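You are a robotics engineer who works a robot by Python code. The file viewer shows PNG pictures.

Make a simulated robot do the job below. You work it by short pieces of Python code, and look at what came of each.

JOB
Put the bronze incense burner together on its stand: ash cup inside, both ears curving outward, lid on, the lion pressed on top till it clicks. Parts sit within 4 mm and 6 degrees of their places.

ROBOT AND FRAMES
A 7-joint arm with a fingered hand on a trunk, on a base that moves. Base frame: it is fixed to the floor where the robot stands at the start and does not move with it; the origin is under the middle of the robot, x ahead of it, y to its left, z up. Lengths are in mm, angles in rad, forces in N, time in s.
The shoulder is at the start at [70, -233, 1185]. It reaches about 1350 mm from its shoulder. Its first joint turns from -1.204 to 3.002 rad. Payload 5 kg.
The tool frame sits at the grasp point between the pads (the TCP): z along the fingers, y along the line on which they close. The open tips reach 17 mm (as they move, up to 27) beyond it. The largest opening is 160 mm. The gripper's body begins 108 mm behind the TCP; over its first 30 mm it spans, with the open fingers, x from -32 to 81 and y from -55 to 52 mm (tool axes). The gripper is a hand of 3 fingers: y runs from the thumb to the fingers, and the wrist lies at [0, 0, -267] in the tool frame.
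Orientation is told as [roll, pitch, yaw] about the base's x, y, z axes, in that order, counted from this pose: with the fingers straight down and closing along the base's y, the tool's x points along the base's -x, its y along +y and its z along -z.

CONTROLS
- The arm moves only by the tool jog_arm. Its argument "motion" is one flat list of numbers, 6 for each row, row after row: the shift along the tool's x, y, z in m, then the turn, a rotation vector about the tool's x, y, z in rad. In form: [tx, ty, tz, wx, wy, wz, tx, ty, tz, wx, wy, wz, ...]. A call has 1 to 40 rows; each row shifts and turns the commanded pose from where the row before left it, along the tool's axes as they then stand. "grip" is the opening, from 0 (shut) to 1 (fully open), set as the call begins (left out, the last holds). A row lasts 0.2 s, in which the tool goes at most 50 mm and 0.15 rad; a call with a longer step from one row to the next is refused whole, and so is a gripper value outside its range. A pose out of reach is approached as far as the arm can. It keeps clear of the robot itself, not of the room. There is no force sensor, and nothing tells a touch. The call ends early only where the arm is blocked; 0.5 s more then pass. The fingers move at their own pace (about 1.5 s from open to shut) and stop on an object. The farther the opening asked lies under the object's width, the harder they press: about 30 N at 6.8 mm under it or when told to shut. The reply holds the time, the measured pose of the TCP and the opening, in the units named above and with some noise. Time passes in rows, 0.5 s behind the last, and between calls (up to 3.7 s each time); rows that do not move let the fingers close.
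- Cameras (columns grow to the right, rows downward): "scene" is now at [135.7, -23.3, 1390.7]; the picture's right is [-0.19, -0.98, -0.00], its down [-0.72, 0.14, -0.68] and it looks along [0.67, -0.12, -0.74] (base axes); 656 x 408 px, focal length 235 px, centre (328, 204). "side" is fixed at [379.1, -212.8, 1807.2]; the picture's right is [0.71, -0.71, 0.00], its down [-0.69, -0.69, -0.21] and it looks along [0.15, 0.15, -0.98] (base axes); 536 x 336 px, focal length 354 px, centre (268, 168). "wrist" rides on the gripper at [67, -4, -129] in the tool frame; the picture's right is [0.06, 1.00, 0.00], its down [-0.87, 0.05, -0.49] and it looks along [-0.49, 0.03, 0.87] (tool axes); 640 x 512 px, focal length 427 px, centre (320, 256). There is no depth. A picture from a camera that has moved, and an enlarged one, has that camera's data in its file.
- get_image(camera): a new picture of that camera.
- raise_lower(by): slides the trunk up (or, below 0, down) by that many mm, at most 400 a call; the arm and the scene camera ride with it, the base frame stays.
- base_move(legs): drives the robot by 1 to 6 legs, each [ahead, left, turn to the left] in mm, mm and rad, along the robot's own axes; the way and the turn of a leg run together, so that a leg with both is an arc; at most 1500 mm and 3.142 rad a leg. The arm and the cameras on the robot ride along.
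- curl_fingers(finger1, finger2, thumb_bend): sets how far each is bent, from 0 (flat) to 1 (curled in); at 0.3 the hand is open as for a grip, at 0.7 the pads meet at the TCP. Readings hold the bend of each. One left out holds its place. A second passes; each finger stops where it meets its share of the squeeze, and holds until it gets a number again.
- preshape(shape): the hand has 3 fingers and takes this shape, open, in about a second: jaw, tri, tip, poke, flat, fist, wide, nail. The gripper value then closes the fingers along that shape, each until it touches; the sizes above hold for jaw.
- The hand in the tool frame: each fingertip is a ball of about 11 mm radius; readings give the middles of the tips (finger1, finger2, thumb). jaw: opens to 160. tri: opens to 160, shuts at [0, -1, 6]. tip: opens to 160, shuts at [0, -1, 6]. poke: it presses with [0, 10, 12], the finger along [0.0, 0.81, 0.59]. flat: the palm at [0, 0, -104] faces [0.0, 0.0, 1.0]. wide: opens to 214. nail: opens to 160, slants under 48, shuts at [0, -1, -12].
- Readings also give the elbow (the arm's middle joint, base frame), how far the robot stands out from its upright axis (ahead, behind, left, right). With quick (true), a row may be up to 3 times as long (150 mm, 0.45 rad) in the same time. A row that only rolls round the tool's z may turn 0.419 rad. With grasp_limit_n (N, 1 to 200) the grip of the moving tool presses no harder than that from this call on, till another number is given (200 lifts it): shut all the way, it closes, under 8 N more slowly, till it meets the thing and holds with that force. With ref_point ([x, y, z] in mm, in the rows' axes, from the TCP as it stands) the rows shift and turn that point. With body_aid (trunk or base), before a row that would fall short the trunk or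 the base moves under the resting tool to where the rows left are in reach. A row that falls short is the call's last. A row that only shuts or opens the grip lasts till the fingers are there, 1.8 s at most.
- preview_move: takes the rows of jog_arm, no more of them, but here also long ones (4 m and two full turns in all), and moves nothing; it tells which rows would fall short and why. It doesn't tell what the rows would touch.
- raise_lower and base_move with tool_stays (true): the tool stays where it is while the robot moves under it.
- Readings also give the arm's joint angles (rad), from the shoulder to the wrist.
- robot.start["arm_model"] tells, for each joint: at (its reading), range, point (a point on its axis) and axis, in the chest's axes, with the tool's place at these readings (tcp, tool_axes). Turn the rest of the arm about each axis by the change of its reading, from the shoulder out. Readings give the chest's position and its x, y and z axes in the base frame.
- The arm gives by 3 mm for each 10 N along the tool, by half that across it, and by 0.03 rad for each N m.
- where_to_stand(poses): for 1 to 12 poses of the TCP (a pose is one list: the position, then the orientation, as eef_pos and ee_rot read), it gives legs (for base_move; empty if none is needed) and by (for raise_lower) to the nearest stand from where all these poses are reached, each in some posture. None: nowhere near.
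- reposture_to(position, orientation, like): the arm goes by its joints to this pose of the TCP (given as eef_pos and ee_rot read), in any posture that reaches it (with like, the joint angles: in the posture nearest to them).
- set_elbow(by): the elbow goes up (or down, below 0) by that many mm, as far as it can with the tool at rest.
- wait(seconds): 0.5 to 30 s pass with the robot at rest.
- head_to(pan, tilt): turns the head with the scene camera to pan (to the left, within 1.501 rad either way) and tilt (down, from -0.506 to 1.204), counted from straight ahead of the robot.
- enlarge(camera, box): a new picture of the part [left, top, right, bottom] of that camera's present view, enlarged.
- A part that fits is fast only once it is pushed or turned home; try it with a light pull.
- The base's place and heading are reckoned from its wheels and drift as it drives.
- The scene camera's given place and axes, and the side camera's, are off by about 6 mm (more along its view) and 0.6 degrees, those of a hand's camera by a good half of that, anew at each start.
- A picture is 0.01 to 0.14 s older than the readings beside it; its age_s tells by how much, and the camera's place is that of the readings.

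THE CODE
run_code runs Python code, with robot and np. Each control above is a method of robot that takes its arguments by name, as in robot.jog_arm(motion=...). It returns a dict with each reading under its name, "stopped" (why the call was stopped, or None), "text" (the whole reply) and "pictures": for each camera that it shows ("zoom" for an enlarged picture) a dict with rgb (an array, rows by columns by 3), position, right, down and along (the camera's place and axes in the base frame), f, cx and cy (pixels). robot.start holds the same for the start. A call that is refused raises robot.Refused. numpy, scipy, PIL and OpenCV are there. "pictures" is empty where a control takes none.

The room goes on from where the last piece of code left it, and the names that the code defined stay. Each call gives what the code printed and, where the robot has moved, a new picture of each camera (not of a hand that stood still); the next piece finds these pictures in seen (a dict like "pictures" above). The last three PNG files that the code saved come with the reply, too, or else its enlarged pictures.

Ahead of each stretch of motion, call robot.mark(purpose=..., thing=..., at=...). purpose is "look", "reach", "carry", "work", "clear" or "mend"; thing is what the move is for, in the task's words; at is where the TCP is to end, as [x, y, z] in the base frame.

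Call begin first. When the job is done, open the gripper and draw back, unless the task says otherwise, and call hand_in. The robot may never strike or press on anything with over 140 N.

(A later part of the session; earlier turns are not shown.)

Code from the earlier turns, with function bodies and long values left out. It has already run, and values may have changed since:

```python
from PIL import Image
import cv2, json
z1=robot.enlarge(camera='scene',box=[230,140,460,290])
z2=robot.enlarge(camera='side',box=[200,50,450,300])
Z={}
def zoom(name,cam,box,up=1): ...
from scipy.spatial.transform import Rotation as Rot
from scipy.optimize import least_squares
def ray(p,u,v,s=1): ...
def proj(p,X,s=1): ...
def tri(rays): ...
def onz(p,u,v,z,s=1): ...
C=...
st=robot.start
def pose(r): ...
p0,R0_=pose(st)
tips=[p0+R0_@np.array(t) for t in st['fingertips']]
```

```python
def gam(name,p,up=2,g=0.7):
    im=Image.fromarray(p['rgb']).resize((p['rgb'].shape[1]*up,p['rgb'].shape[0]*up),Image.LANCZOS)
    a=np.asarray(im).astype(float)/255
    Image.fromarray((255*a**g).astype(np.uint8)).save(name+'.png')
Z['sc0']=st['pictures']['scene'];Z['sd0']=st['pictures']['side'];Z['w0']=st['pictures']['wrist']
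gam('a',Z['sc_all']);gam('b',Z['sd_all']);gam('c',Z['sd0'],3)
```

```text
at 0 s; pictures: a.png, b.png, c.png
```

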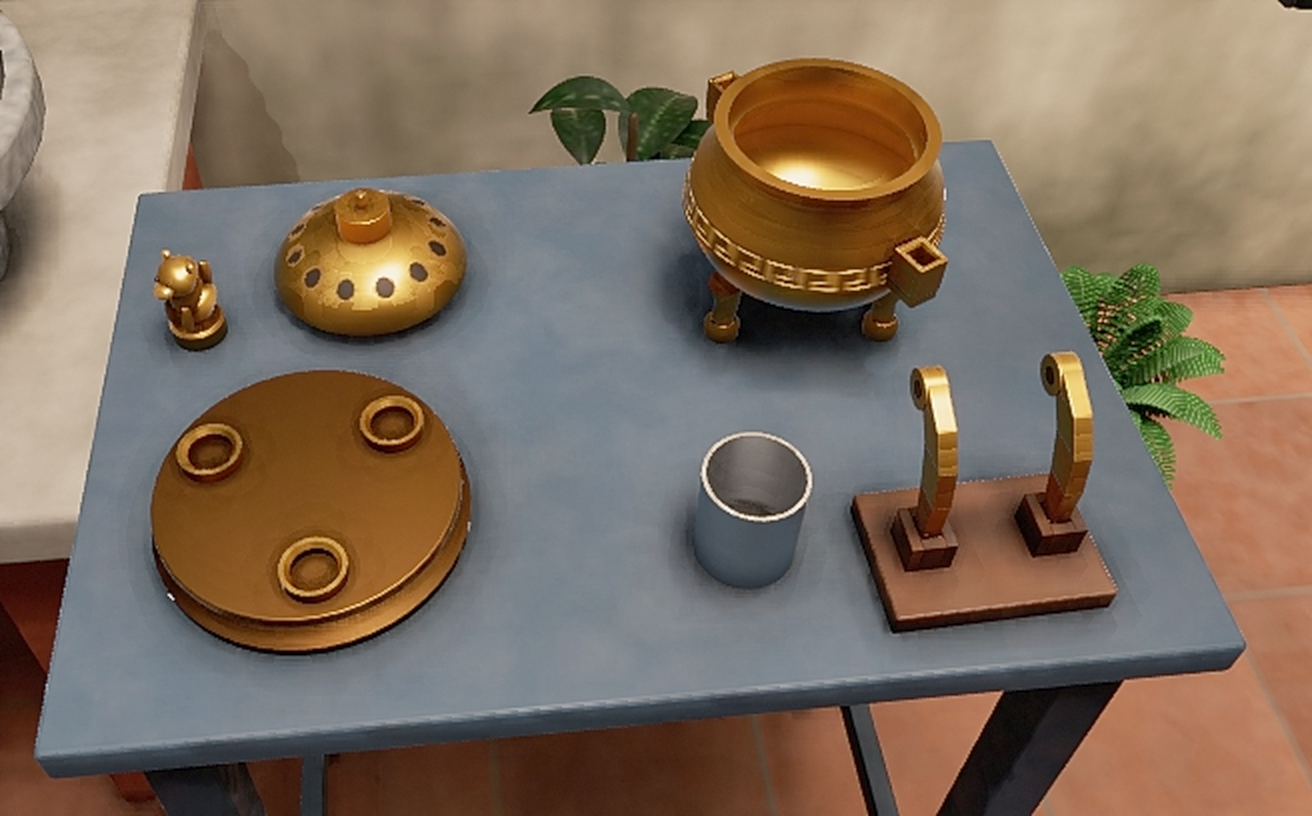

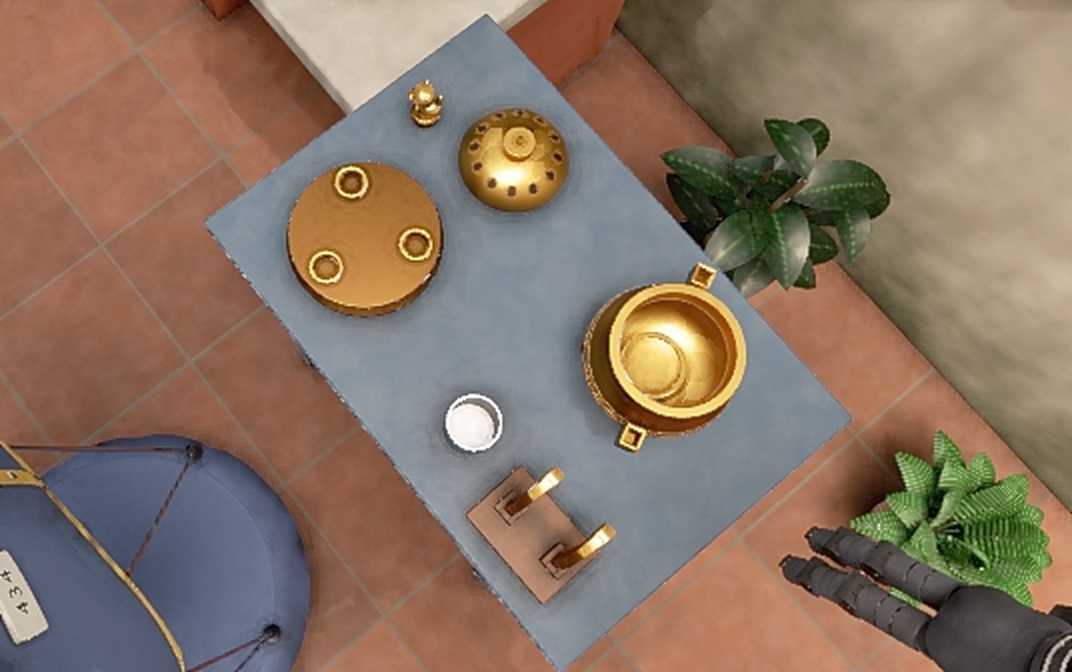

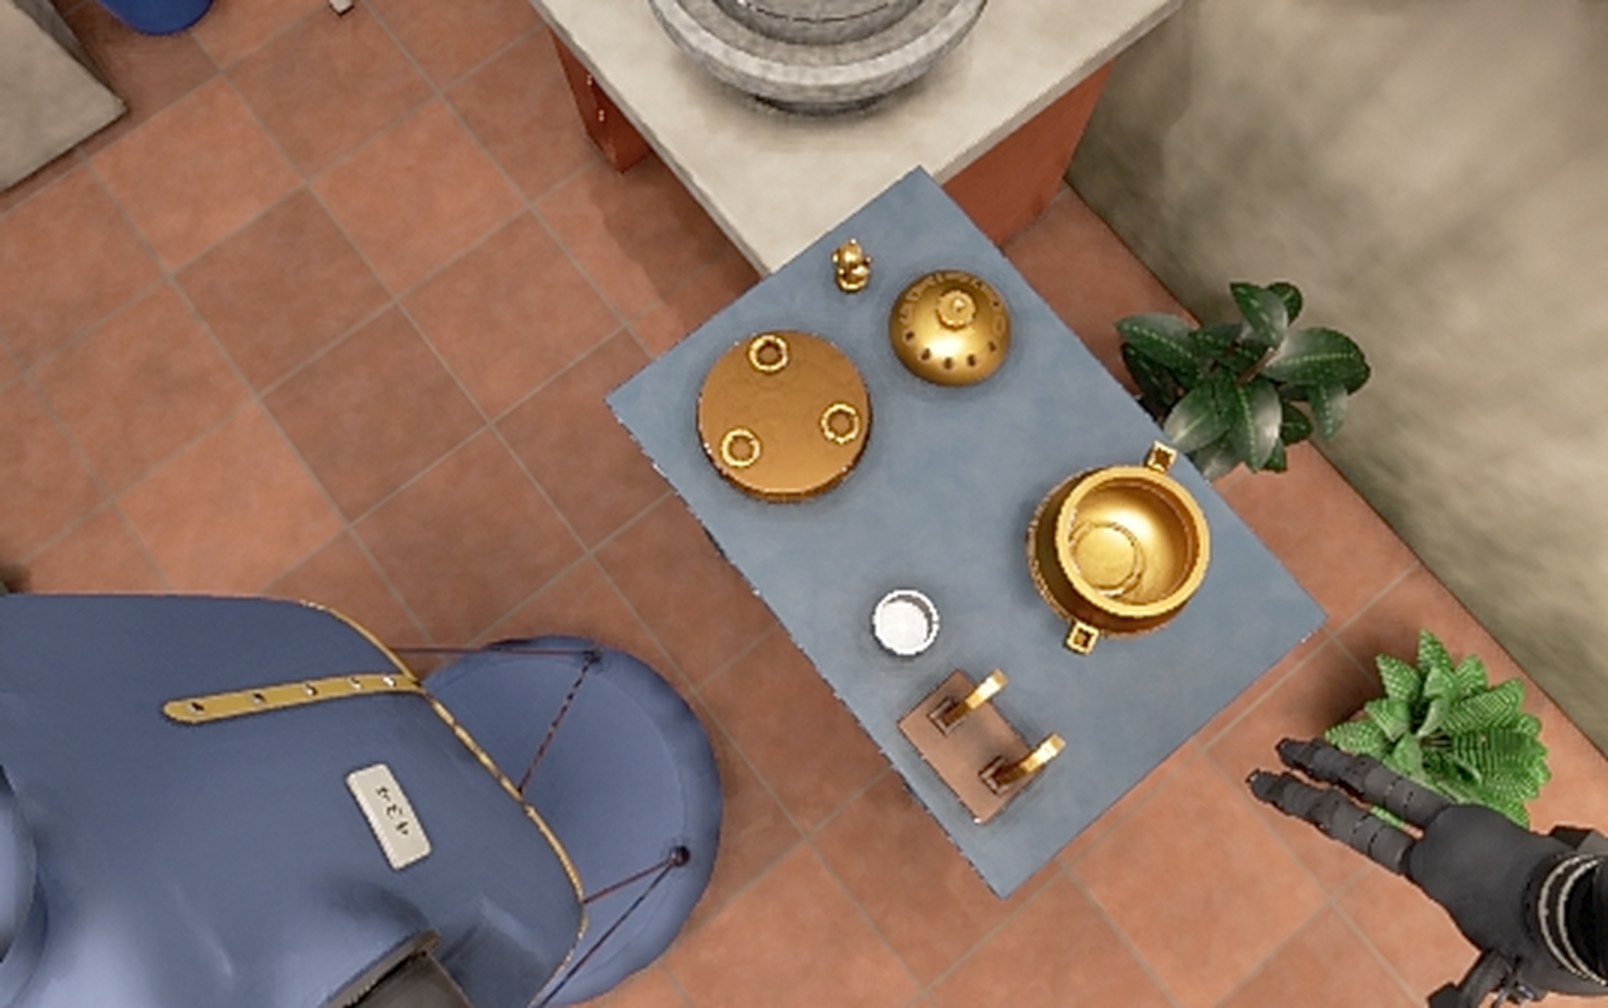

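```python
sdj=[(222,72),(441,94),(88,162),(307,184),(531,208),(170,276),(397,299),(627,326),(23,372),(259,396),(493,424),(113,499),(350,525),(592,551),(694,690),(806,837),(1063,865),(1197,747),(1333,901),(1331,633),(925,992)]
for u,v in sdj: print(onz(Z['sd0'],u,v,0,3))
wj=[(80,198),(309,236),(530,273),(512,466),(696,493),(555,31),(790,78)]
print()
for u,v in wj: print(onz(Z['w0'],u,v,0,2))
zoom('sc_fl1','scene',[0,200,328,404]);zoom('sc_fl2','scene',[328,180,656,384])
gam('sc_fl1',Z['sc_fl1']);gam('sc_fl2',Z['sc_fl2'])
```

```text
[ 475.75 1453.79    0.  ]
[ 740.24 1121.18    0.  ]
[ 179.89 1482.19    0.  ]
[ 440.54 1156.09    0.  ]
[702.5  823.57   0.  ]
[ 146.28 1190.4     0.  ]
[409.66 861.93   0.  ]
[669.01 527.24   0.  ]
[-153.59 1229.89   -0.  ]
[116.03 895.08   0.  ]
[375.52 560.64   0.  ]
[-182.17  928.17    0.  ]
[ 79.47 599.68   0.  ]
[344.4  268.58   0.  ]
[304.63 -26.57   0.  ]
[ 269.65 -326.17    0.  ]
[ 532.53 -652.01    0.  ]
[ 828.25 -684.97    0.  ]
[ 797.8  -996.87    0.  ]
[1132.75 -723.76    0.  ]
[ 235.87 -625.14    0.  ]

[  764.09 -1272.45     0.  ]
[ 794.77 -975.16    0.  ]
[ 826.1  -675.98    0.  ]
[1126.16 -704.2     0.  ]
[1155.93 -413.91    0.  ]
[ 531.45 -645.32    0.  ]
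[ 564.42 -352.07    0.  ]
sc_fl1 (408, 656, 3) {'position': array([ 135.7,  -23.3, 1390.7]), 'right': array([-0.19, -0.98, -0.  ]), 'down': array([-0.72,  0.14, -0.68]), 'along': array([ 0.67, -0.12, -0.74]), 'f': 470.6, 'cx': 656.0, 'cy': 8.0, 'age_s': 0.046}
sc_fl2 (408, 656, 3) {'position': array([ 135.7,  -23.3, 1390.7]), 'right': array([-0.19, -0.98, -0.  ]), 'down': array([-0.72,  0.14, -0.68]), 'along': array([ 0.67, -0.12, -0.74]), 'f': 470.6, 'cx': 0.0, 'cy': 48.0, 'age_s': 0.046}
at 0 s; pictures: sc_fl1.png, sc_fl2.png
```

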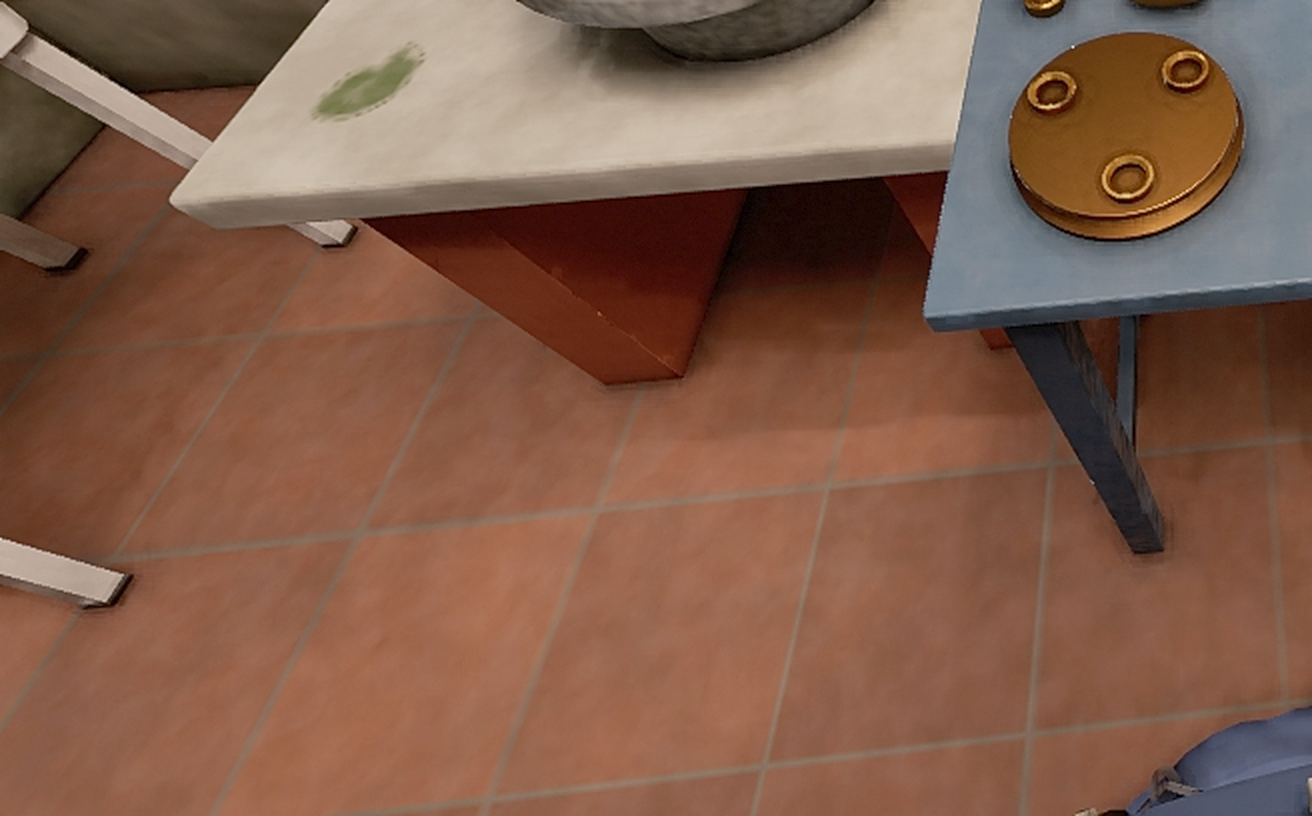

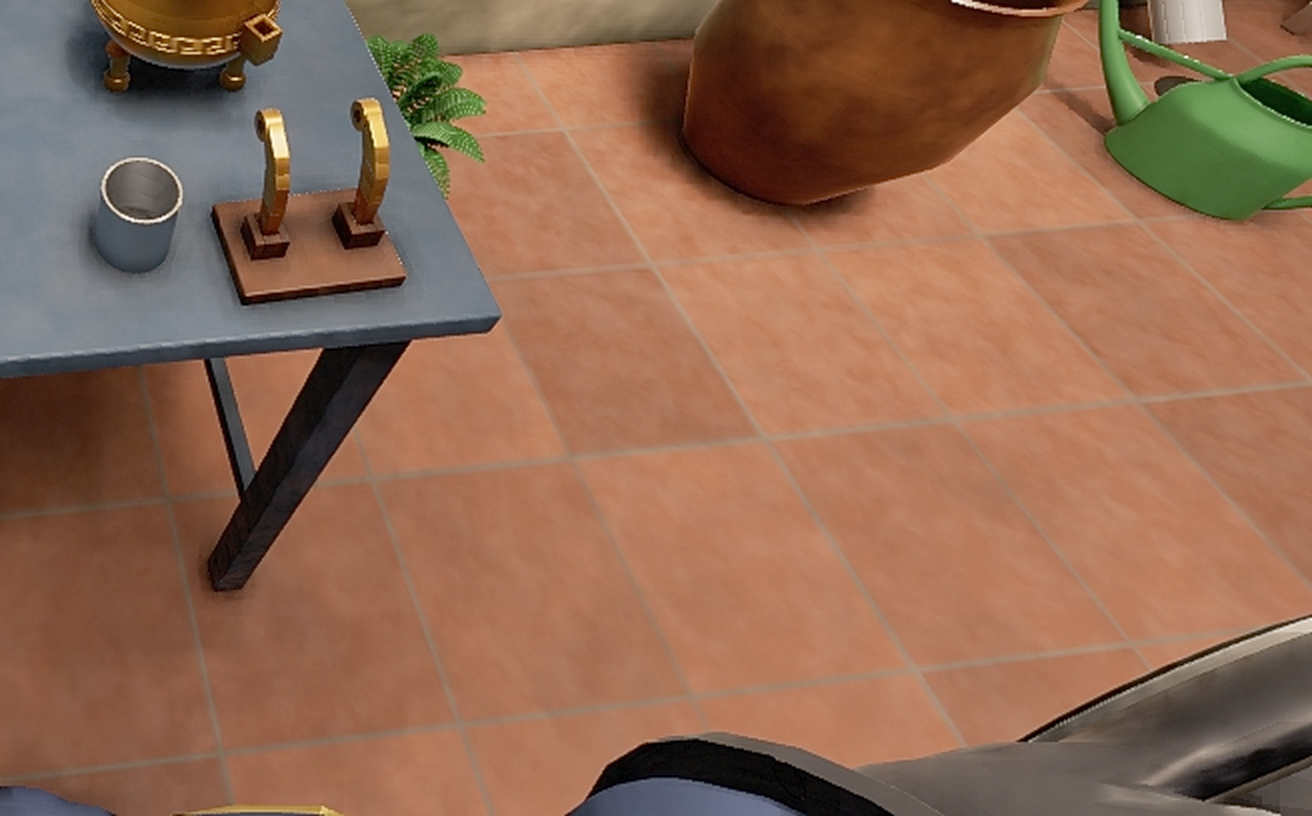

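```python
camof=lambda n:'scene' if n.startswith('sc') else 'side' if n.startswith('sd') else 'wrist'
floor=[('sd0',u/3*2,v/3*2) for u,v in sdj]+[('w0',u,v) for u,v in wj]
floor+=[('sc_fl1',u,v) for u,v in [(46,354),(263,335),(473,318),(360,535),(597,510),(829,486),(1051,464),(1269,443),(489,801),(764,766),(1030,735),(1287,704)]]
floor+=[('sc_fl2',u,v) for u,v in [(565,129),(654,264),(820,249),(983,235),(1141,221),(168,501),(373,478),(572,457),(766,438),(954,419),(1139,401),(221,754),(460,724),(693,696),(916,669),(1133,643)]]
th=-0.108;g0=np.array([826,-676.]);
def gridij(X):
    c,s=np.cos(th),np.sin(th);d=X[:2]-g0
    return np.array([c*d[0]+s*d[1],-s*d[0]+c*d[1]])/300
fl=[]
for n,u,v in floor:
    ij=gridij(onz(Z[n],u,v,0,2));fl.append((n,u,v,np.round(ij)))
    if np.abs(ij-np.round(ij)).max()>0.25:print(n,ij)
C['tabFR']=[('sc_body',1001,299),('wr0',380,962),('sd_all',852,416)]
C['tabFL']=[('sc_lid',146,228),('sd_all',486,14)]
C['tabNL']=[('sc_all',37,755),('sd_all',206,223)]
C['tabNR']=[('sc_all',1244,644),('sd_all',560,671)]
C['nail1']=[('sc_hand',229,749),('sd_hand',146,185)]
C['nail2']=[('sc_hand',156,677),('sd_hand',221,103)]
tipobs=[('sc_hand',279,734,0),('sc_hand',200,663,1),('sc_hand',922,613,2),('sd_hand',177,213,0),('sd_hand',251,129,1),('w0',1166,418,0),('w0',1104,563,1),('w0',113,436,2)]
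def corr(p,x):
    R=Rot.from_rotvec(x[3:6]).as_matrix()
    q=dict(p);q['position']=p['position']+x[:3]
    for k in('right','down','along'):q[k]=R@p[k]
    return q
names=list(C)
X0=np.array([tri([ray(Z[n],u,w,2) for n,u,w in C[k]])[0] for k in names])
ci={'scene':0,'side':1,'wrist':2}
def res(x,verbose=False):
    cams=x[:18].reshape(3,6);g=x[18:22];X=x[22:].reshape(-1,3)
    P={n:corr(Z[n],cams[ci[camof(n)]]) for n in Z}
    r=[]
    for i,(sp,sr) in enumerate([(5,.008),(5,.008),(3,.005)]):
        r+=list(cams[i,:3]/sp)+list(cams[i,3:]/sr)
    for k,Xk in zip(names,X):
        for n,u,v in C[k]:
            e=proj(P[n],Xk,2)-[u,v]
            if verbose:print(k,n,e)
            r+=list(e/2)
    c,s=np.cos(g[2]),np.sin(g[2])
    for n,u,v,ij in fl:
        F=np.array([g[0]+g[3]*(c*ij[0]-s*ij[1]),g[1]+g[3]*(s*ij[0]+c*ij[1]),0])
        e=proj(P[n],F,2)-[u,v]
        if verbose:print('fl',n,e)
        r+=list(e/1.5)
    for n,u,v,i in tipobs:
        e=proj(P[n],tips[i],2)-[u,v]
        if verbose:print('tip',n,e)
        r+=list(e/5)
    D=dict(zip(names,X))
    for grp,sg in [(['ringA','ringB','ringC'],.3),(['tabFR','tabFL','tabNL','tabNR'],1.),(['s1a','s1b','s1c','s1d','s2a','s2b'],.5),(['blk1NL','blk1NR','blk1FL','blk2NL','blk2NR','blk2FL'],.5)]:
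        zz=np.array([D[k][2] for k in grp]);r+=list((zz-zz.mean())/sg)
    return np.array(r)
x0=np.r_[np.zeros(18),826,-676,th,300,X0.ravel()]
sol=least_squares(res,x0,x_scale='jac',loss='soft_l1')
res(sol.x,True)
print(sol.x[:18].reshape(3,6)*[1,1,1,57.3,57.3,57.3],sol.x[18:22])
for k,Xk in zip(names,sol.x[22:].reshape(-1,3)):print(k,Xk)
```

```text
ringA sc_stand [-0.63 -0.26]
ringA sd_stand [0.33 0.85]
ringB sc_stand [-0.4   0.58]
ringB sd_stand [0.84 0.1 ]
ringC sc_stand [ 0.04 -0.49]
ringC sd_stand [-0.53  0.27]
peg sc_lid [-0.35 -0.08]
peg sd_lid [0.19 0.35]
knob sc_lid [-0.92 -0.19]
knob sd_lid [0.48 0.93]
lionear1 sc_lid [0.12 0.02]
lionear1 sd_lid [-0.09 -0.12]
lionear2 sc_lid [-0.35 -0.07]
lionear2 sd_lid [0.25 0.36]
lioneye1 sc_lid [0.36 0.07]
lioneye1 sd_lid [-0.26 -0.37]
lioneye2 sc_lid [0.47 0.09]
lioneye2 sd_lid [-0.34 -0.48]
liontail sc_lid [0.14 0.03]
liontail sd_lid [-0.09 -0.14]
cup sc_ears [-0.11 -0.04]
cup sd_ears [0.04 0.19]
s1a sc_body [-0.03 -0.21]
s1a sd_body [-0.14  0.15]
s1b sc_body [-0.75  0.37]
s1b sd_body [-0.01  2.19]
s1b wr0 [0.07 0.97]
s1c sc_body [-0.08 -0.14]
s1c sd_body [-1.07  1.06]
s1c wr0 [-0.14  0.93]
s1d sc_body [-0.42 -0.91]
s1d sd_body [-0.43  1.05]
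s2a sc_body [0.69 0.14]
s2a sd_body [-0.28 -0.77]
s2b sc_body [-0.42  0.52]
s2b sd_body [0.52 0.2 ]
footR sc_body [-0.59 -0.91]
footR wr0 [-0.44 -1.35]
tabFR sc_body [-0.05 -0.35]
tabFR wr0 [ 0.44 -0.26]
tabFR sd_all [0.88 0.93]
rackNL sc_ears [0.91 0.32]
rackNL sd_ears [-0.15 -2.29]
rackFL sc_ears [0.52 0.18]
rackFL sd_ears [-0.13 -0.93]
rackNR sc_ears [-0.09 -0.04]
rackNR sd_ears [-0.    0.16]
blk1NL sc_ears [0.49 0.3 ]
blk1NL sd_ears [ 0.05 -1.05]
blk1NR sc_ears [-0.26 -0.46]
blk1NR sd_ears [-0.36  0.78]
blk1FL sc_ears [ 0.33 -0.89]
blk1FL sd_ears [-1.32  0.13]
blk2NL sc_ears [-0.28  0.67]
blk2NL sd_ears [ 0.95 -0.06]
blk2NR sc_ears [-0.79  0.41]
blk2NR sd_ears [0.89 0.87]
blk2FL sc_ears [-0.21 -0.41]
blk2FL sd_ears [-0.33  0.61]
e1k3L sc_ears [0.79 0.28]
e1k3L sd_ears [-0.15 -1.67]
e1k3R sc_ears [0.13 0.05]
e1k3R sd_ears [-0.03 -0.23]
e2k3L sc_ears [0.95 0.36]
e2k3L sd_ears [-0.07 -2.3 ]
e2k3R sc_ears [0.41 0.17]
e2k3R sd_ears [-0.03 -0.76]
tabFL sc_lid [0.13 0.37]
tabFL sd_all [ 0.51 -1.36]
tabNL sc_all [0.34 0.04]
tabNL sd_all [-0.56 -0.67]
tabNR sc_all [0.24 0.33]
tabNR sd_all [ 0.38 -0.83]
nail1 sc_hand [0.19 0.08]
nail1 sd_hand [-0.01 -0.25]
nail2 sc_hand [0.15 0.06]
nail2 sd_hand [-0.01 -0.19]
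fl sd0 [ 0.5  -0.03]
fl sd0 [-0.92 -0.58]
fl sd0 [-0.47 -0.87]
fl sd0 [ 0.29 -0.75]
fl sd0 [-0.31 -1.76]
fl sd0 [0.05 0.09]
fl sd0 [-0.25  0.47]
fl sd0 [-0.45 -1.61]
fl sd0 [2.81 0.75]
fl sd0 [-1.11  1.23]
fl sd0 [-1.53 -0.73]
fl sd0 [-0.46  0.68]
fl sd0 [-0.36  0.89]
fl sd0 [-1.3   1.36]
fl sd0 [0.77 0.46]
fl sd0 [ 0.34 -0.3 ]
fl sd0 [2.63 1.64]
fl sd0 [3.99 1.31]
fl sd0 [-1.05 -1.43]
fl sd0 [1.48 1.68]
fl sd0 [-0.2  -0.43]
fl w0 [-0.73  0.42]
fl w0 [0.2  1.16]
fl w0 [-0.55  1.27]
fl w0 [-2.69 -0.13]
fl w0 [2.26 1.11]
fl w0 [ 0.19 -1.7 ]
fl w0 [ 4.46 -2.54]
fl sc_fl1 [2.51 1.02]
fl sc_fl1 [0.53 0.85]
fl sc_fl1 [-0.21 -0.81]
fl sc_fl1 [-0.21 -0.83]
fl sc_fl1 [ 0.56 -0.2 ]
fl sc_fl1 [-0.84  0.16]
fl sc_fl1 [ 0.9  -0.77]
fl sc_fl1 [ 0.1  -2.04]
fl sc_fl1 [-0.16 -0.94]
fl sc_fl1 [0.09 0.85]
fl sc_fl1 [-0.34 -0.18]
fl sc_fl1 [-0.93 -0.11]
fl sc_fl2 [-0.48 -0.01]
fl sc_fl2 [-1.46  0.17]
fl sc_fl2 [-1.06  0.33]
fl sc_fl2 [-1.59 -0.16]
fl sc_fl2 [-0.91 -0.31]
fl sc_fl2 [ 0.02 -1.66]
fl sc_fl2 [-0.06  0.34]
fl sc_fl2 [0.11 0.92]
fl sc_fl2 [-0.22  0.07]
fl sc_fl2 [ 0.16 -0.24]
fl sc_fl2 [-1.54 -1.02]
fl sc_fl2 [0.77 0.01]
fl sc_fl2 [1.21 1.12]
fl sc_fl2 [-0.2   1.19]
fl sc_fl2 [0.9  1.15]
fl sc_fl2 [0.88 0.98]
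tip sc_hand [-7.62  2.09]
tip sc_hand [-3.88 -0.25]
tip sc_hand [ 7.92 -4.89]
tip sd_hand [ 1.67 -1.33]
tip sd_hand [ 2.28 -1.  ]
tip w0 [-4.35 -4.17]
tip w0 [ 4.37 -0.89]
tip w0 [-0.87  0.78]
[[ 12.38   1.94 -11.13  -0.08   0.63  -0.53]
 [  0.84   3.49   6.23   0.26   0.34   0.74]
 [  0.42  -1.71   3.26   0.05   0.01   0.2 ]] [ 829.21 -676.89   -0.1   300.66]
ringA [609.58  85.28 817.55]
ringB [609.81 -15.68 817.59]
ringC [522.11  34.62 817.53]
peg [766.93 -16.56 850.39]
knob [766.4  -16.69 841.25]
lionear1 [743.69 103.51 844.02]
lionear2 [729.58  89.92 842.36]
lioneye1 [729.87 110.05 836.91]
lioneye2 [722.61 102.77 836.89]
liontail [748.79  84.59 827.  ]
cup [ 512.88 -196.24  845.02]
s1a [ 612.12 -300.49  893.62]
s1b [ 618.28 -318.72  893.71]
s1c [ 598.28 -325.61  893.66]
s1d [ 591.84 -307.63  893.55]
s2a [ 781.   -241.83  893.65]
s2b [ 787.19 -260.16  893.74]
footR [ 651.01 -327.43  785.12]
tabFR [ 819.19 -478.15  778.25]
rackNL [ 445.73 -256.75  792.89]
rackFL [ 522.4  -261.63  795.86]
rackNR [ 437.42 -374.6   795.78]
blk1NL [ 469.08 -269.66  818.29]
blk1NR [ 467.73 -293.98  818.23]
blk1FL [ 495.49 -271.61  818.15]
blk2NL [ 464.67 -339.07  818.38]
blk2NR [ 463.16 -363.61  818.37]
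blk2FL [ 490.89 -341.63  818.23]
e1k3L [ 495.58 -280.    881.74]
e1k3R [ 494.83 -289.35  881.7 ]
e2k3L [ 491.31 -350.26  881.24]
e2k3R [ 490.54 -359.83  881.19]
tabFL [882.4  137.5  778.61]
tabNL [466.41 178.87 778.45]
tabNR [ 403.37 -435.17  778.5 ]
nail1 [ 577.8  -439.9  1057.47]
nail2 [ 608.02 -439.97 1057.74]
at 0 s; pictures: none, as the robot has not moved
```

```python
camx={k:sol.x[:18].reshape(3,6)[i].copy() for k,i in ci.items()}
def P(n): return corr(Z[n],camx[camof(n)])
from scipy import ndimage as ndi
def circ(c,r,n=120,a0=0,a1=2*np.pi):
    a=np.linspace(a0,a1,n,endpoint=False)
    return np.c_[c[0]+r*np.cos(a),c[1]+r*np.sin(a),np.full(n,c[2])]
def overlay(p,curves,name,up=2,g=0.7,pts=None,crop=None):
    im=cv2.resize(p['rgb'],None,fx=up,fy=up,interpolation=cv2.INTER_CUBIC)
    im=(255*(im/255.)**g).astype(np.uint8).copy()
    cols=[(0,255,0),(255,0,255),(0,255,255),(255,0,0),(80,120,255)]
    for i,cv in enumerate(curves):
        uv=proj(p,cv,up)-0.5
        for u,v in uv:
            if abs(u)<5000 and abs(v)<5000: cv2.circle(im,(int(round(u*8)),int(round(v*8))),8,cols[i%5],-1,cv2.LINE_AA,3)
    if crop is not None: im=im[crop[1]:crop[3],crop[0]:crop[2]]
    Image.fromarray(im).save(name+'.png')
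def edgepts(p,X,w=3,closed=True,minq=0):
    uv=proj(p,X)
    t=np.gradient(uv,axis=0);t/=np.linalg.norm(t,axis=1)[:,None]+1e-9
    nrm=np.c_[t[:,1],-t[:,0]]
    s=np.arange(-w,w+.01,.2)
    img=p['rgb'].astype(float)
    q=uv[:,None,:]+s[None,:,None]*nrm[:,None,:]-0.5
    prof=np.stack([ndi.map_coordinates(ndi.gaussian_filter(img[...,c],.6),[q[...,1],q[...,0]],order=3,mode='nearest') for c in range(3)],-1)
    gr=np.linalg.norm(np.gradient(prof,axis=1),axis=2)*np.exp(-0.5*(s/(w*1.2))**2)
    k=gr.argmax(1)
    ok=(k>0)&(k<len(s)-1)&(gr.max(1)>minq)&(uv[:,0]>2)&(uv[:,1]>2)&(uv[:,0]<img.shape[1]-2)&(uv[:,1]<img.shape[0]-2)
    return uv+s[k][:,None]*nrm,nrm,ok
def fitmodel(fun,x0,ws=(5,3,2),prior=None):
    # fun(x)-> list of (cam, points3d)
    x=np.array(x0,float)
    for w in ws:
        E=[edgepts(p,X,w) for p,X in fun(x)]
        def rr(x):
            r=[((proj(p,X)-e)*n).sum(1)[ok] for (p,X),(e,n,ok) in zip(fun(x),E)]
            if prior is not None:r.append(prior(x))
            return np.concatenate(r)
        s=least_squares(rr,x,loss='cauchy',f_scale=.5);x=s.x
    return x,np.median(np.abs(rr(x)))
def fitpts(obs,x0,zfix=None):
    def rr(x):
        z=x[2] if zfix is None else zfix
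        return [np.linalg.norm(onz(p,u,v,z,2)[:2]-x[:2])-x[3] for p,pts in obs for u,v in pts]
    s=least_squares(rr,x0);return s.x,np.abs(s.fun).max()
x,e=fitpts([(P('sc_body'),[(337,243),(584,103),(886,290),(650,444),(400,360),(800,170)]),(P('sd_body'),[(335,330),(550,113),(787,350),(570,556)])],[690,-283,920,65]);print(x,e)
rimO,e=fitmodel(lambda x:[(P(n),circ(x[:3],x[3])) for n in('sc_body','sd_body')],x);print('rimO',rimO,e)
rimI,e=fitmodel(lambda x:[(P(n),circ(x[:3],x[3])) for n in('sc_body','sd_body')],rimO-[0,0,0,8]);print('rimI',rimI,e)
cupO,e=fitmodel(lambda x:[(P(n),circ(x[:3],x[3])) for n in('sc_ears','sd_ears')],[512.9,-196.2,845,29],(2,1.5));print('cupO',cupO,e)
cupI,e=fitmodel(lambda x:[(P(n),circ(x[:3],x[3])) for n in('sc_ears','sd_ears')],[512.9,-196.2,845,26.5],(2,1.5));print('cupI',cupI,e)
knob,e=fitmodel(lambda x:[(P(n),circ(x[:3],x[3])) for n in('sc_lid','sd_lid')],[766.4,-16.7,841.2,17.5],(3,2));print('knob',knob,e)
rings=[]
for c in [[609.58,85.28,817.55],[609.81,-15.68,817.59],[522.11,34.62,817.53]]:
    r,e=fitmodel(lambda x:[(P(n),circ(x[:3],x[3])) for n in('sc_stand','sd_stand')],c+[17.5],(3,2));print('ring',r,e);rings.append(r)
stT,e=fitmodel(lambda x:[(P(n),circ(x[:3],x[3])) for n in('sc_stand','sd_stand')],[580.5,34.7,809,82],(5,3,2));print('stand',stT,e)
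overlay(P('sc_body'),[circ(rimO,rimO[3]),circ(rimI,rimI[3]),circ([*rimO[:2],870],80),circ([*rimO[:2],788],58.3)],'a')
overlay(P('sd_body'),[circ(rimO,rimO[3]),circ(rimI,rimI[3]),circ([*rimO[:2],870],80),circ([*rimO[:2],788],58.3),circ([*rimO[:2],830],34)],'b')
overlay(P('sc_stand'),[circ(r,r[3]) for r in rings]+[circ(stT,stT[3])],'c')
```

```text
[ 689.81 -283.76  921.69   64.06] 0.8113781756994385
rimO [ 689.59 -283.75  921.95   64.32] 0.18674583294877364
rimI [ 689.57 -283.78  921.98   56.15] 0.1677133587457864
cupO [ 512.75 -196.09  845.77   28.19] 0.1395768005907689
cupI [ 512.65 -196.04  845.97   25.94] 0.09791482950146031
knob [766.84 -16.67 840.75  17.06] 0.1399023960105577
ring [609.39  85.25 818.03  17.6 ] 0.18950269880965726
ring [609.67 -15.64 818.01  17.6 ] 0.1796151377762568
ring [522.17  34.56 817.94  17.6 ] 0.0999960087632022
stand [580.57  34.91 809.3   83.43] 0.22585992435535335
at 0 s; pictures: a.png, b.png, c.png
```

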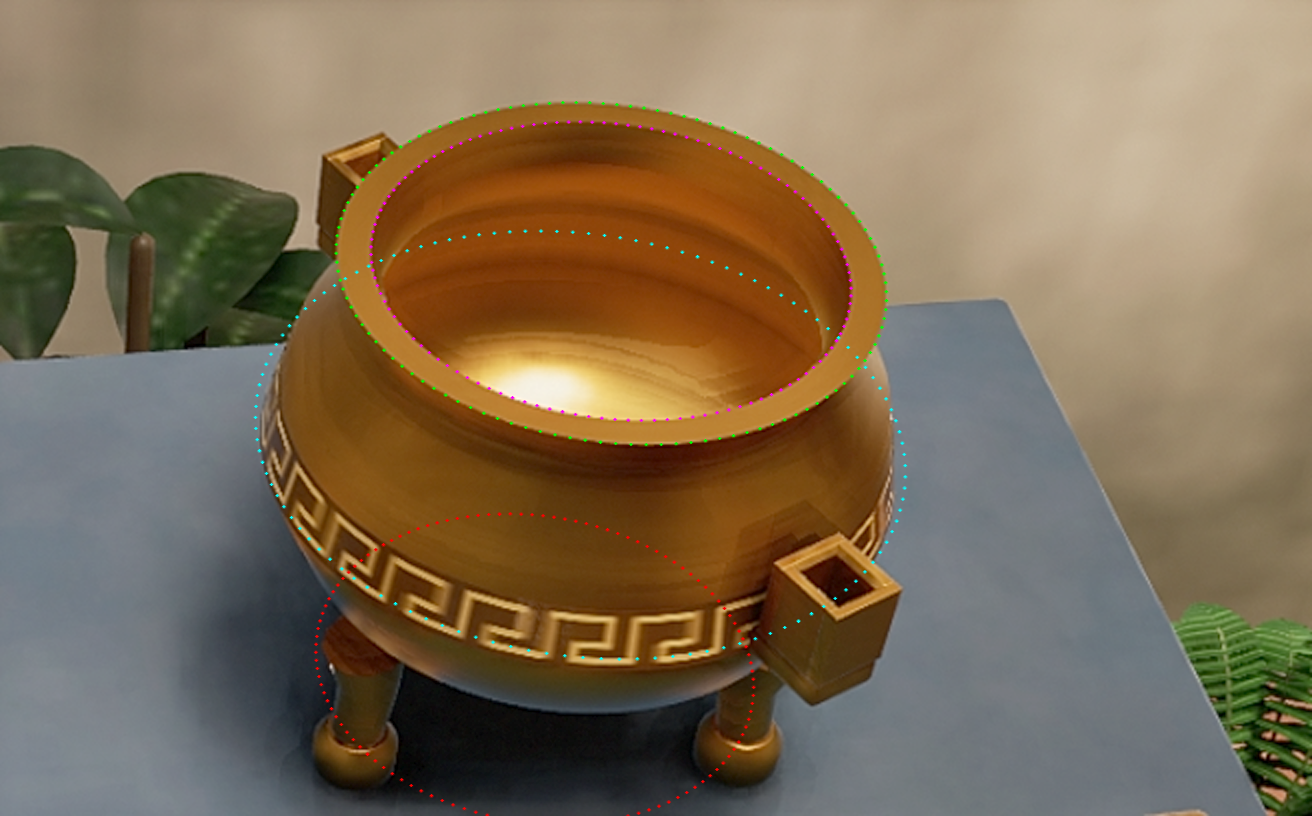

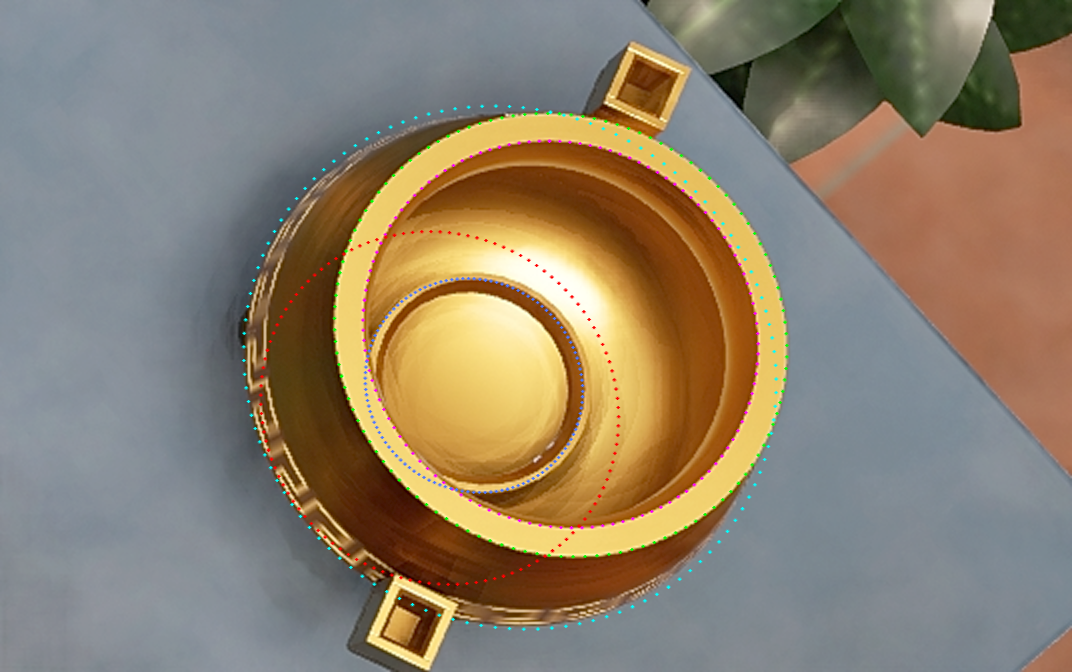

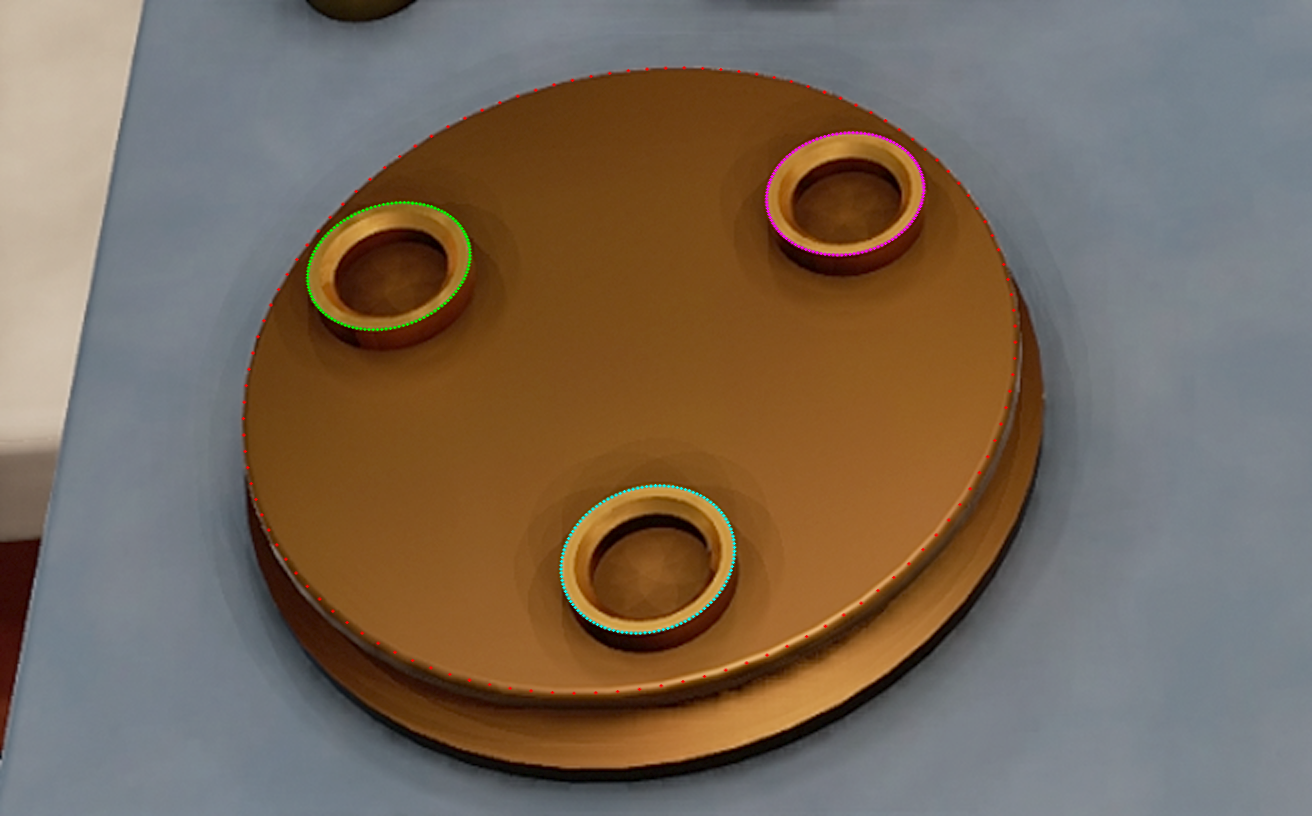

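```python
def onplane(p,u,v,n,d,s=2):
    o,dd=ray(p,u,v,s);return o+dd*(d-o@n)/(dd@n)
def T(obs): return tri([ray(P(n),u,v,2) for n,u,v in obs])
tool=lambda X:R0_.T@(X-p0)
for nm,(u,v),xx in [('f mid',(530,475),28),('f dist',(375,652),27),('t mid',(1073,388),17),('t dist',(1018,540),14),('f base',(795,190),22)]:
    print(nm,tool(onplane(P('sc_hand'),u,v,np.array([1.,0,0]),593.1-xx)))
print(tool(T([('sc_hand',530,475),('sd_hand',322,319)])[0]),tool(T([('sc_hand',375,652),('sd_hand',210,261)])[0]))
zoom('sc_e','scene',[385,198,437,242],2);zoom('sd_e','side',[300,215,365,272],2);zoom('sc_lion','scene',[240,180,280,210],2)
gam('sc_e',Z['sc_e'],2,.55);gam('sd_e',Z['sd_e'],2,.6);gam('sc_lion',Z['sc_lion'],2,.6)
```

```text
f mid [ 28.    71.97 -58.83]
f dist [ 27.    86.56 -20.06]
t mid [ 17.   -66.43 -58.62]
t dist [ 14.   -84.11 -20.42]
f base [  22.     39.43 -109.84]
[ 26.98  71.26 -58.3 ] [ 25.58  85.33 -19.14]
sc_e (408, 656, 3) {'position': array([ 135.7,  -23.3, 1390.7]), 'right': array([-0.19, -0.98, -0.  ]), 'down': array([-0.72,  0.14, -0.68]), 'along': array([ 0.67, -0.12, -0.74]), 'f': 2181.9, 'cx': -441.6, 'cy': 55.6, 'age_s': 0.046}
sd_e (336, 536, 3) {'position': array([ 379.1, -212.8, 1807.2]), 'right': array([ 0.71, -0.71,  0.  ]), 'down': array([-0.69, -0.69, -0.21]), 'along': array([ 0.15,  0.15, -0.98]), 'f': 2087.8, 'cx': -112.2, 'cy': -277.1, 'age_s': 0.101}
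sc_lion (408, 656, 3) {'position': array([ 135.7,  -23.3, 1390.7]), 'right': array([-0.19, -0.98, -0.  ]), 'down': array([-0.72,  0.14, -0.68]), 'along': array([ 0.67, -0.12, -0.74]), 'f': 3200.1, 'cx': 1252.8, 'cy': 326.4, 'age_s': 0.046}
at 0 s; pictures: sc_e.png, sd_e.png, sc_lion.png
```

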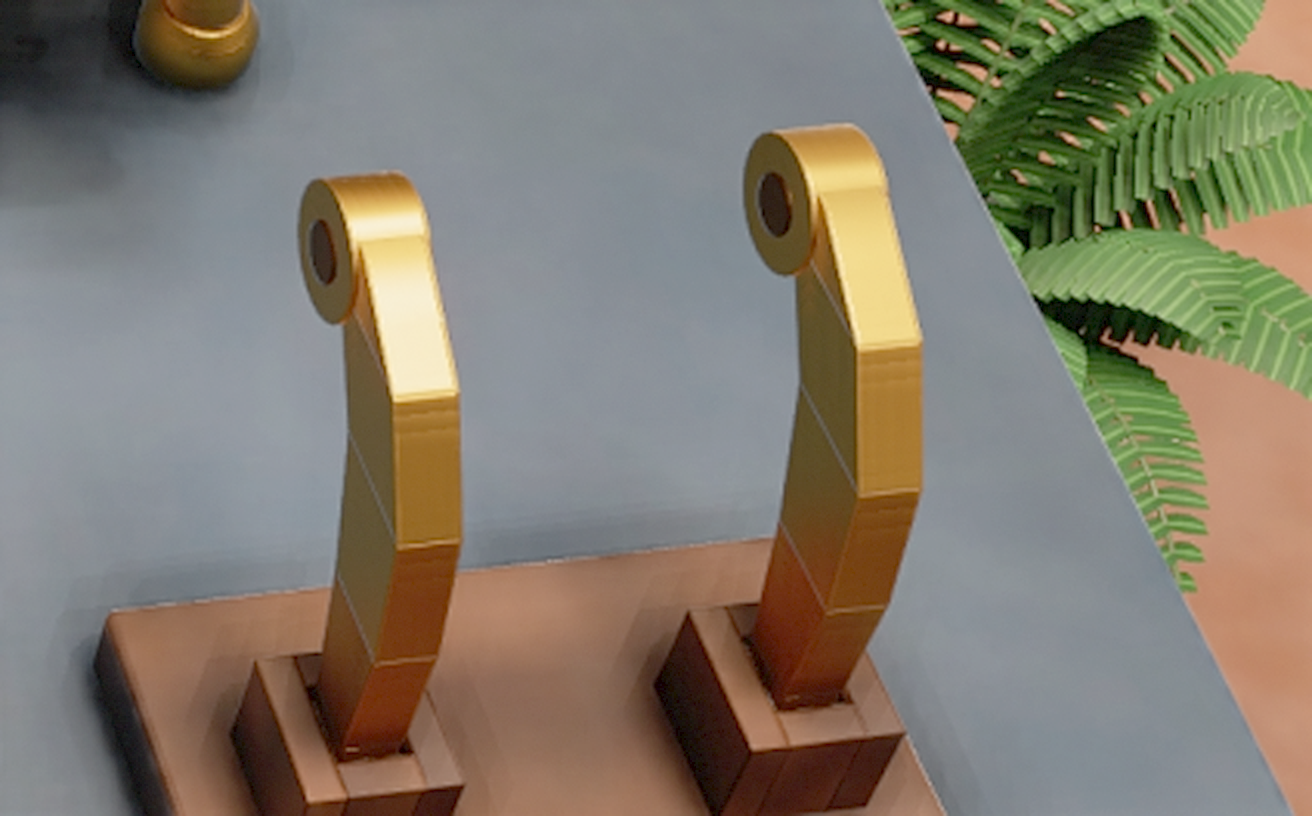

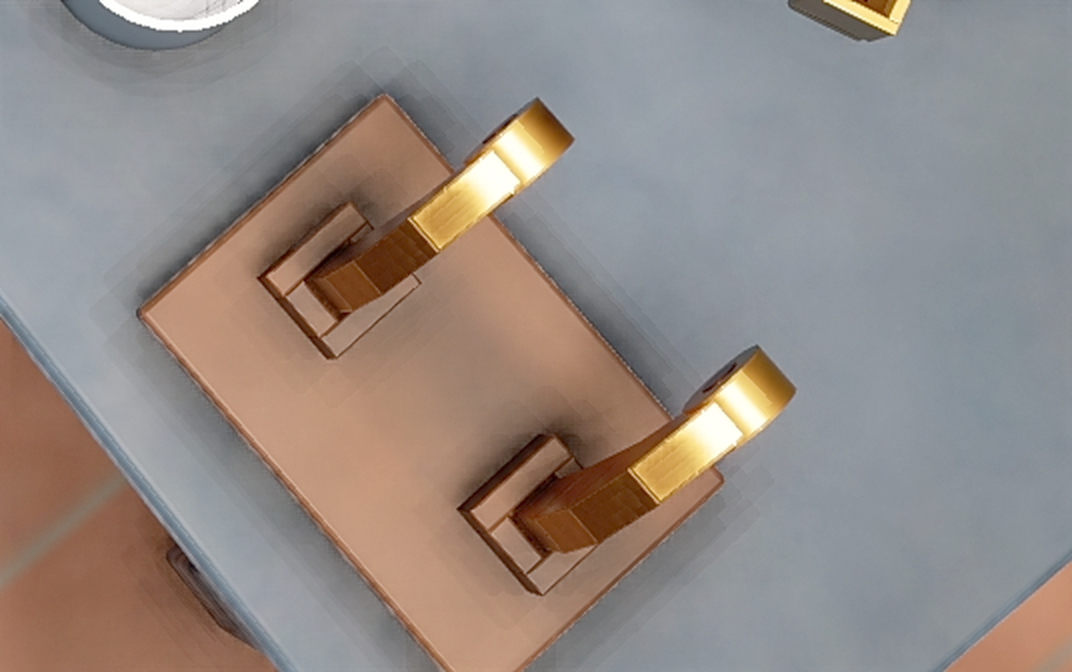

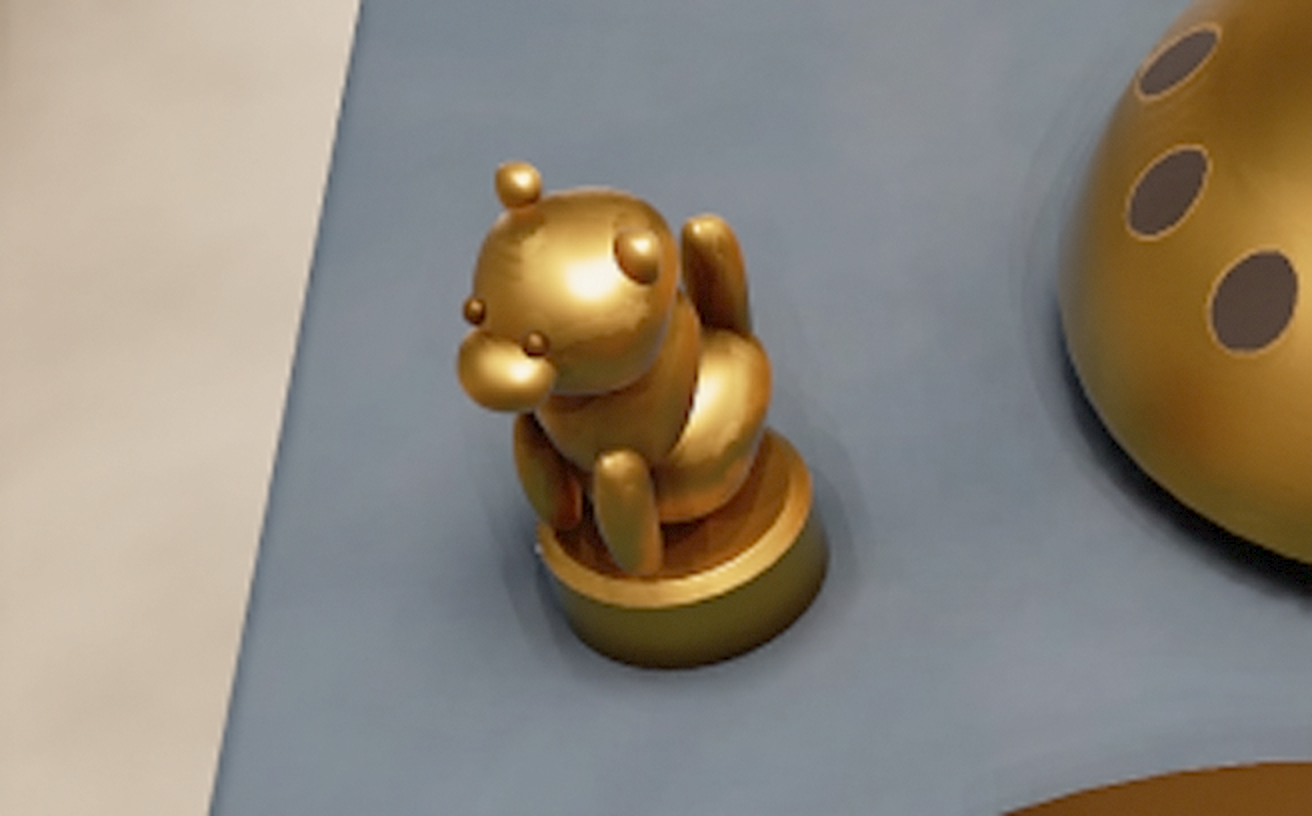

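```python
a=np.radians(-3.6);eu=np.array([np.cos(a),np.sin(a),0]);ev=np.array([-np.sin(a),np.cos(a),0])
for nm,o in [('e1k3L',[('sc_e',391,395),('sd_e',411,217)]),('e1k3R',[('sc_e',458,391),('sd_e',440,251)]),('e1k4L',[('sc_e',360,239),('sd_e',491,150)]),('e1k4R',[('sc_e',428,233),('sd_e',519,184)]),
 ('e2k3L',[('sc_e',854,345),('sd_e',630,468)]),('e2k3R',[('sc_e',921,341),('sd_e',661,502)]),('e2k4L',[('sc_e',819,195),('sd_e',712,400)]),('e2k4R',[('sc_e',887,190),('sd_e',742,434)]),
 ('e2hole',[('sc_e',775,205),('sd_e',719,379)]),('e1k2L',[('sc_e',396,547),('sd_e',355,261)]),('e2k2L',[('sc_e',858,494),('sd_e',566,508)])]:
    X,e=T(o);print(nm,X,np.round(e,1),'uv',X@eu,X@ev)
Xk=T([('sc_e',854,345),('sd_e',630,468)])[0];dL=Xk@ev
for nm,(u,v) in dict(k0=(779,709),k1=(826,612),k2=(858,494),k3=(854,345),k4=(819,195),i1=(780,524),i2=(800,386),i3=(797,275),i0=(750,640)).items():
    X=onplane(P('sc_e'),u,v,ev,dL);print(nm,round(X@eu,1),round(X[2],1))
for nm,(u,v) in dict(c=(775,205),top=(770,131),bot=(787,275),l=(743,185),r=(817,225)).items():
    X=onplane(P('sc_e'),u,v,ev,dL+1);print(nm,round(X@eu,1),round(X[2],1))
for k in ['blk1NL','blk1NR','blk1FL','blk2NL','blk2NR','blk2FL']:
    X=sol.x[22:].reshape(-1,3)[names.index(k)];print(k,X@eu,X@ev)
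for u,v in [(779,711),(850,701),(727,609)]:
    X=onz(P('sc_e'),u,v,818.3,2);print('hole',X@eu,X@ev)
X=tool(T([('wr0',1149,72),('sc_e',775,205)])[0])
print(onplane(P('wr0'),1149,72,ev,dL-10.5))
```

```text
e1k3L [ 496.13 -279.78  881.66] [0.1 0.1] uv 512.7143466387264 -248.07731600374575
e1k3R [ 495.23 -289.52  881.4 ] [0.1 0.1] uv 512.4292366125393 -257.85082413571365
e1k4L [ 517.6  -281.42  891.5 ] [0. 0.] uv 534.2474602917074 -248.36681097827218
e1k4R [ 516.3  -290.91  892.31] [0.4 0.4] uv 533.5525449856157 -257.91746806913204
e2k3L [ 491.36 -349.87  881.59] [0.2 0.2] uv 512.3574524181931 -318.32456926774705
e2k3R [ 490.7  -359.82  881.12] [0.2 0.2] uv 512.3209068059078 -328.3010751879288
e2k4L [ 512.9  -351.5   890.65] [0.3 0.3] uv 533.9619980061156 -318.60510868720627
e2k4R [ 511.88 -361.18  891.  ] [0.8 0.8] uv 533.5478683520654 -328.32708040549204
e2hole [ 518.86 -350.59  881.58] [0.1 0.1] uv 539.8470700934748 -317.32068645536987
e1k2L [ 482.53 -279.17  862.96] [0.1 0.1] uv 499.10464967548256 -248.32194931666638
e2k2L [ 476.97 -348.56  864.66] [0. 0.] uv 497.91455138248006 -317.9264261682326
k0 493.3 815.6
k1 493.5 841.0
k2 498.4 863.9
k3 512.7 881.3
k4 533.1 891.5
i1 510.7 840.2
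i2 519.5 863.1
i3 530.3 876.3
i0 505.7 816.6
c 540.0 881.4
top 547.8 889.5
bot 531.2 875.5
l 548.8 876.1
r 529.5 889.0
blk1NL 485.0892256928568 -239.67701223521348
blk1NR 485.2626931393635 -264.0322505295824
blk1FL 511.5651363103934 -239.96201983574798
blk2NL 485.04099274718914 -309.2267795204748
blk2NR 485.0800462754643 -333.8126386103857
blk2FL 511.3695470748345 -310.13315483565714
hole 491.28938012371395 -316.71769163708194
hole 491.5487282002024 -328.2709976761673
hole 510.70967926591703 -316.09173249215297
[ 518.02 -362.07  879.95]
at 0 s; pictures: none, as the robot has not moved
```

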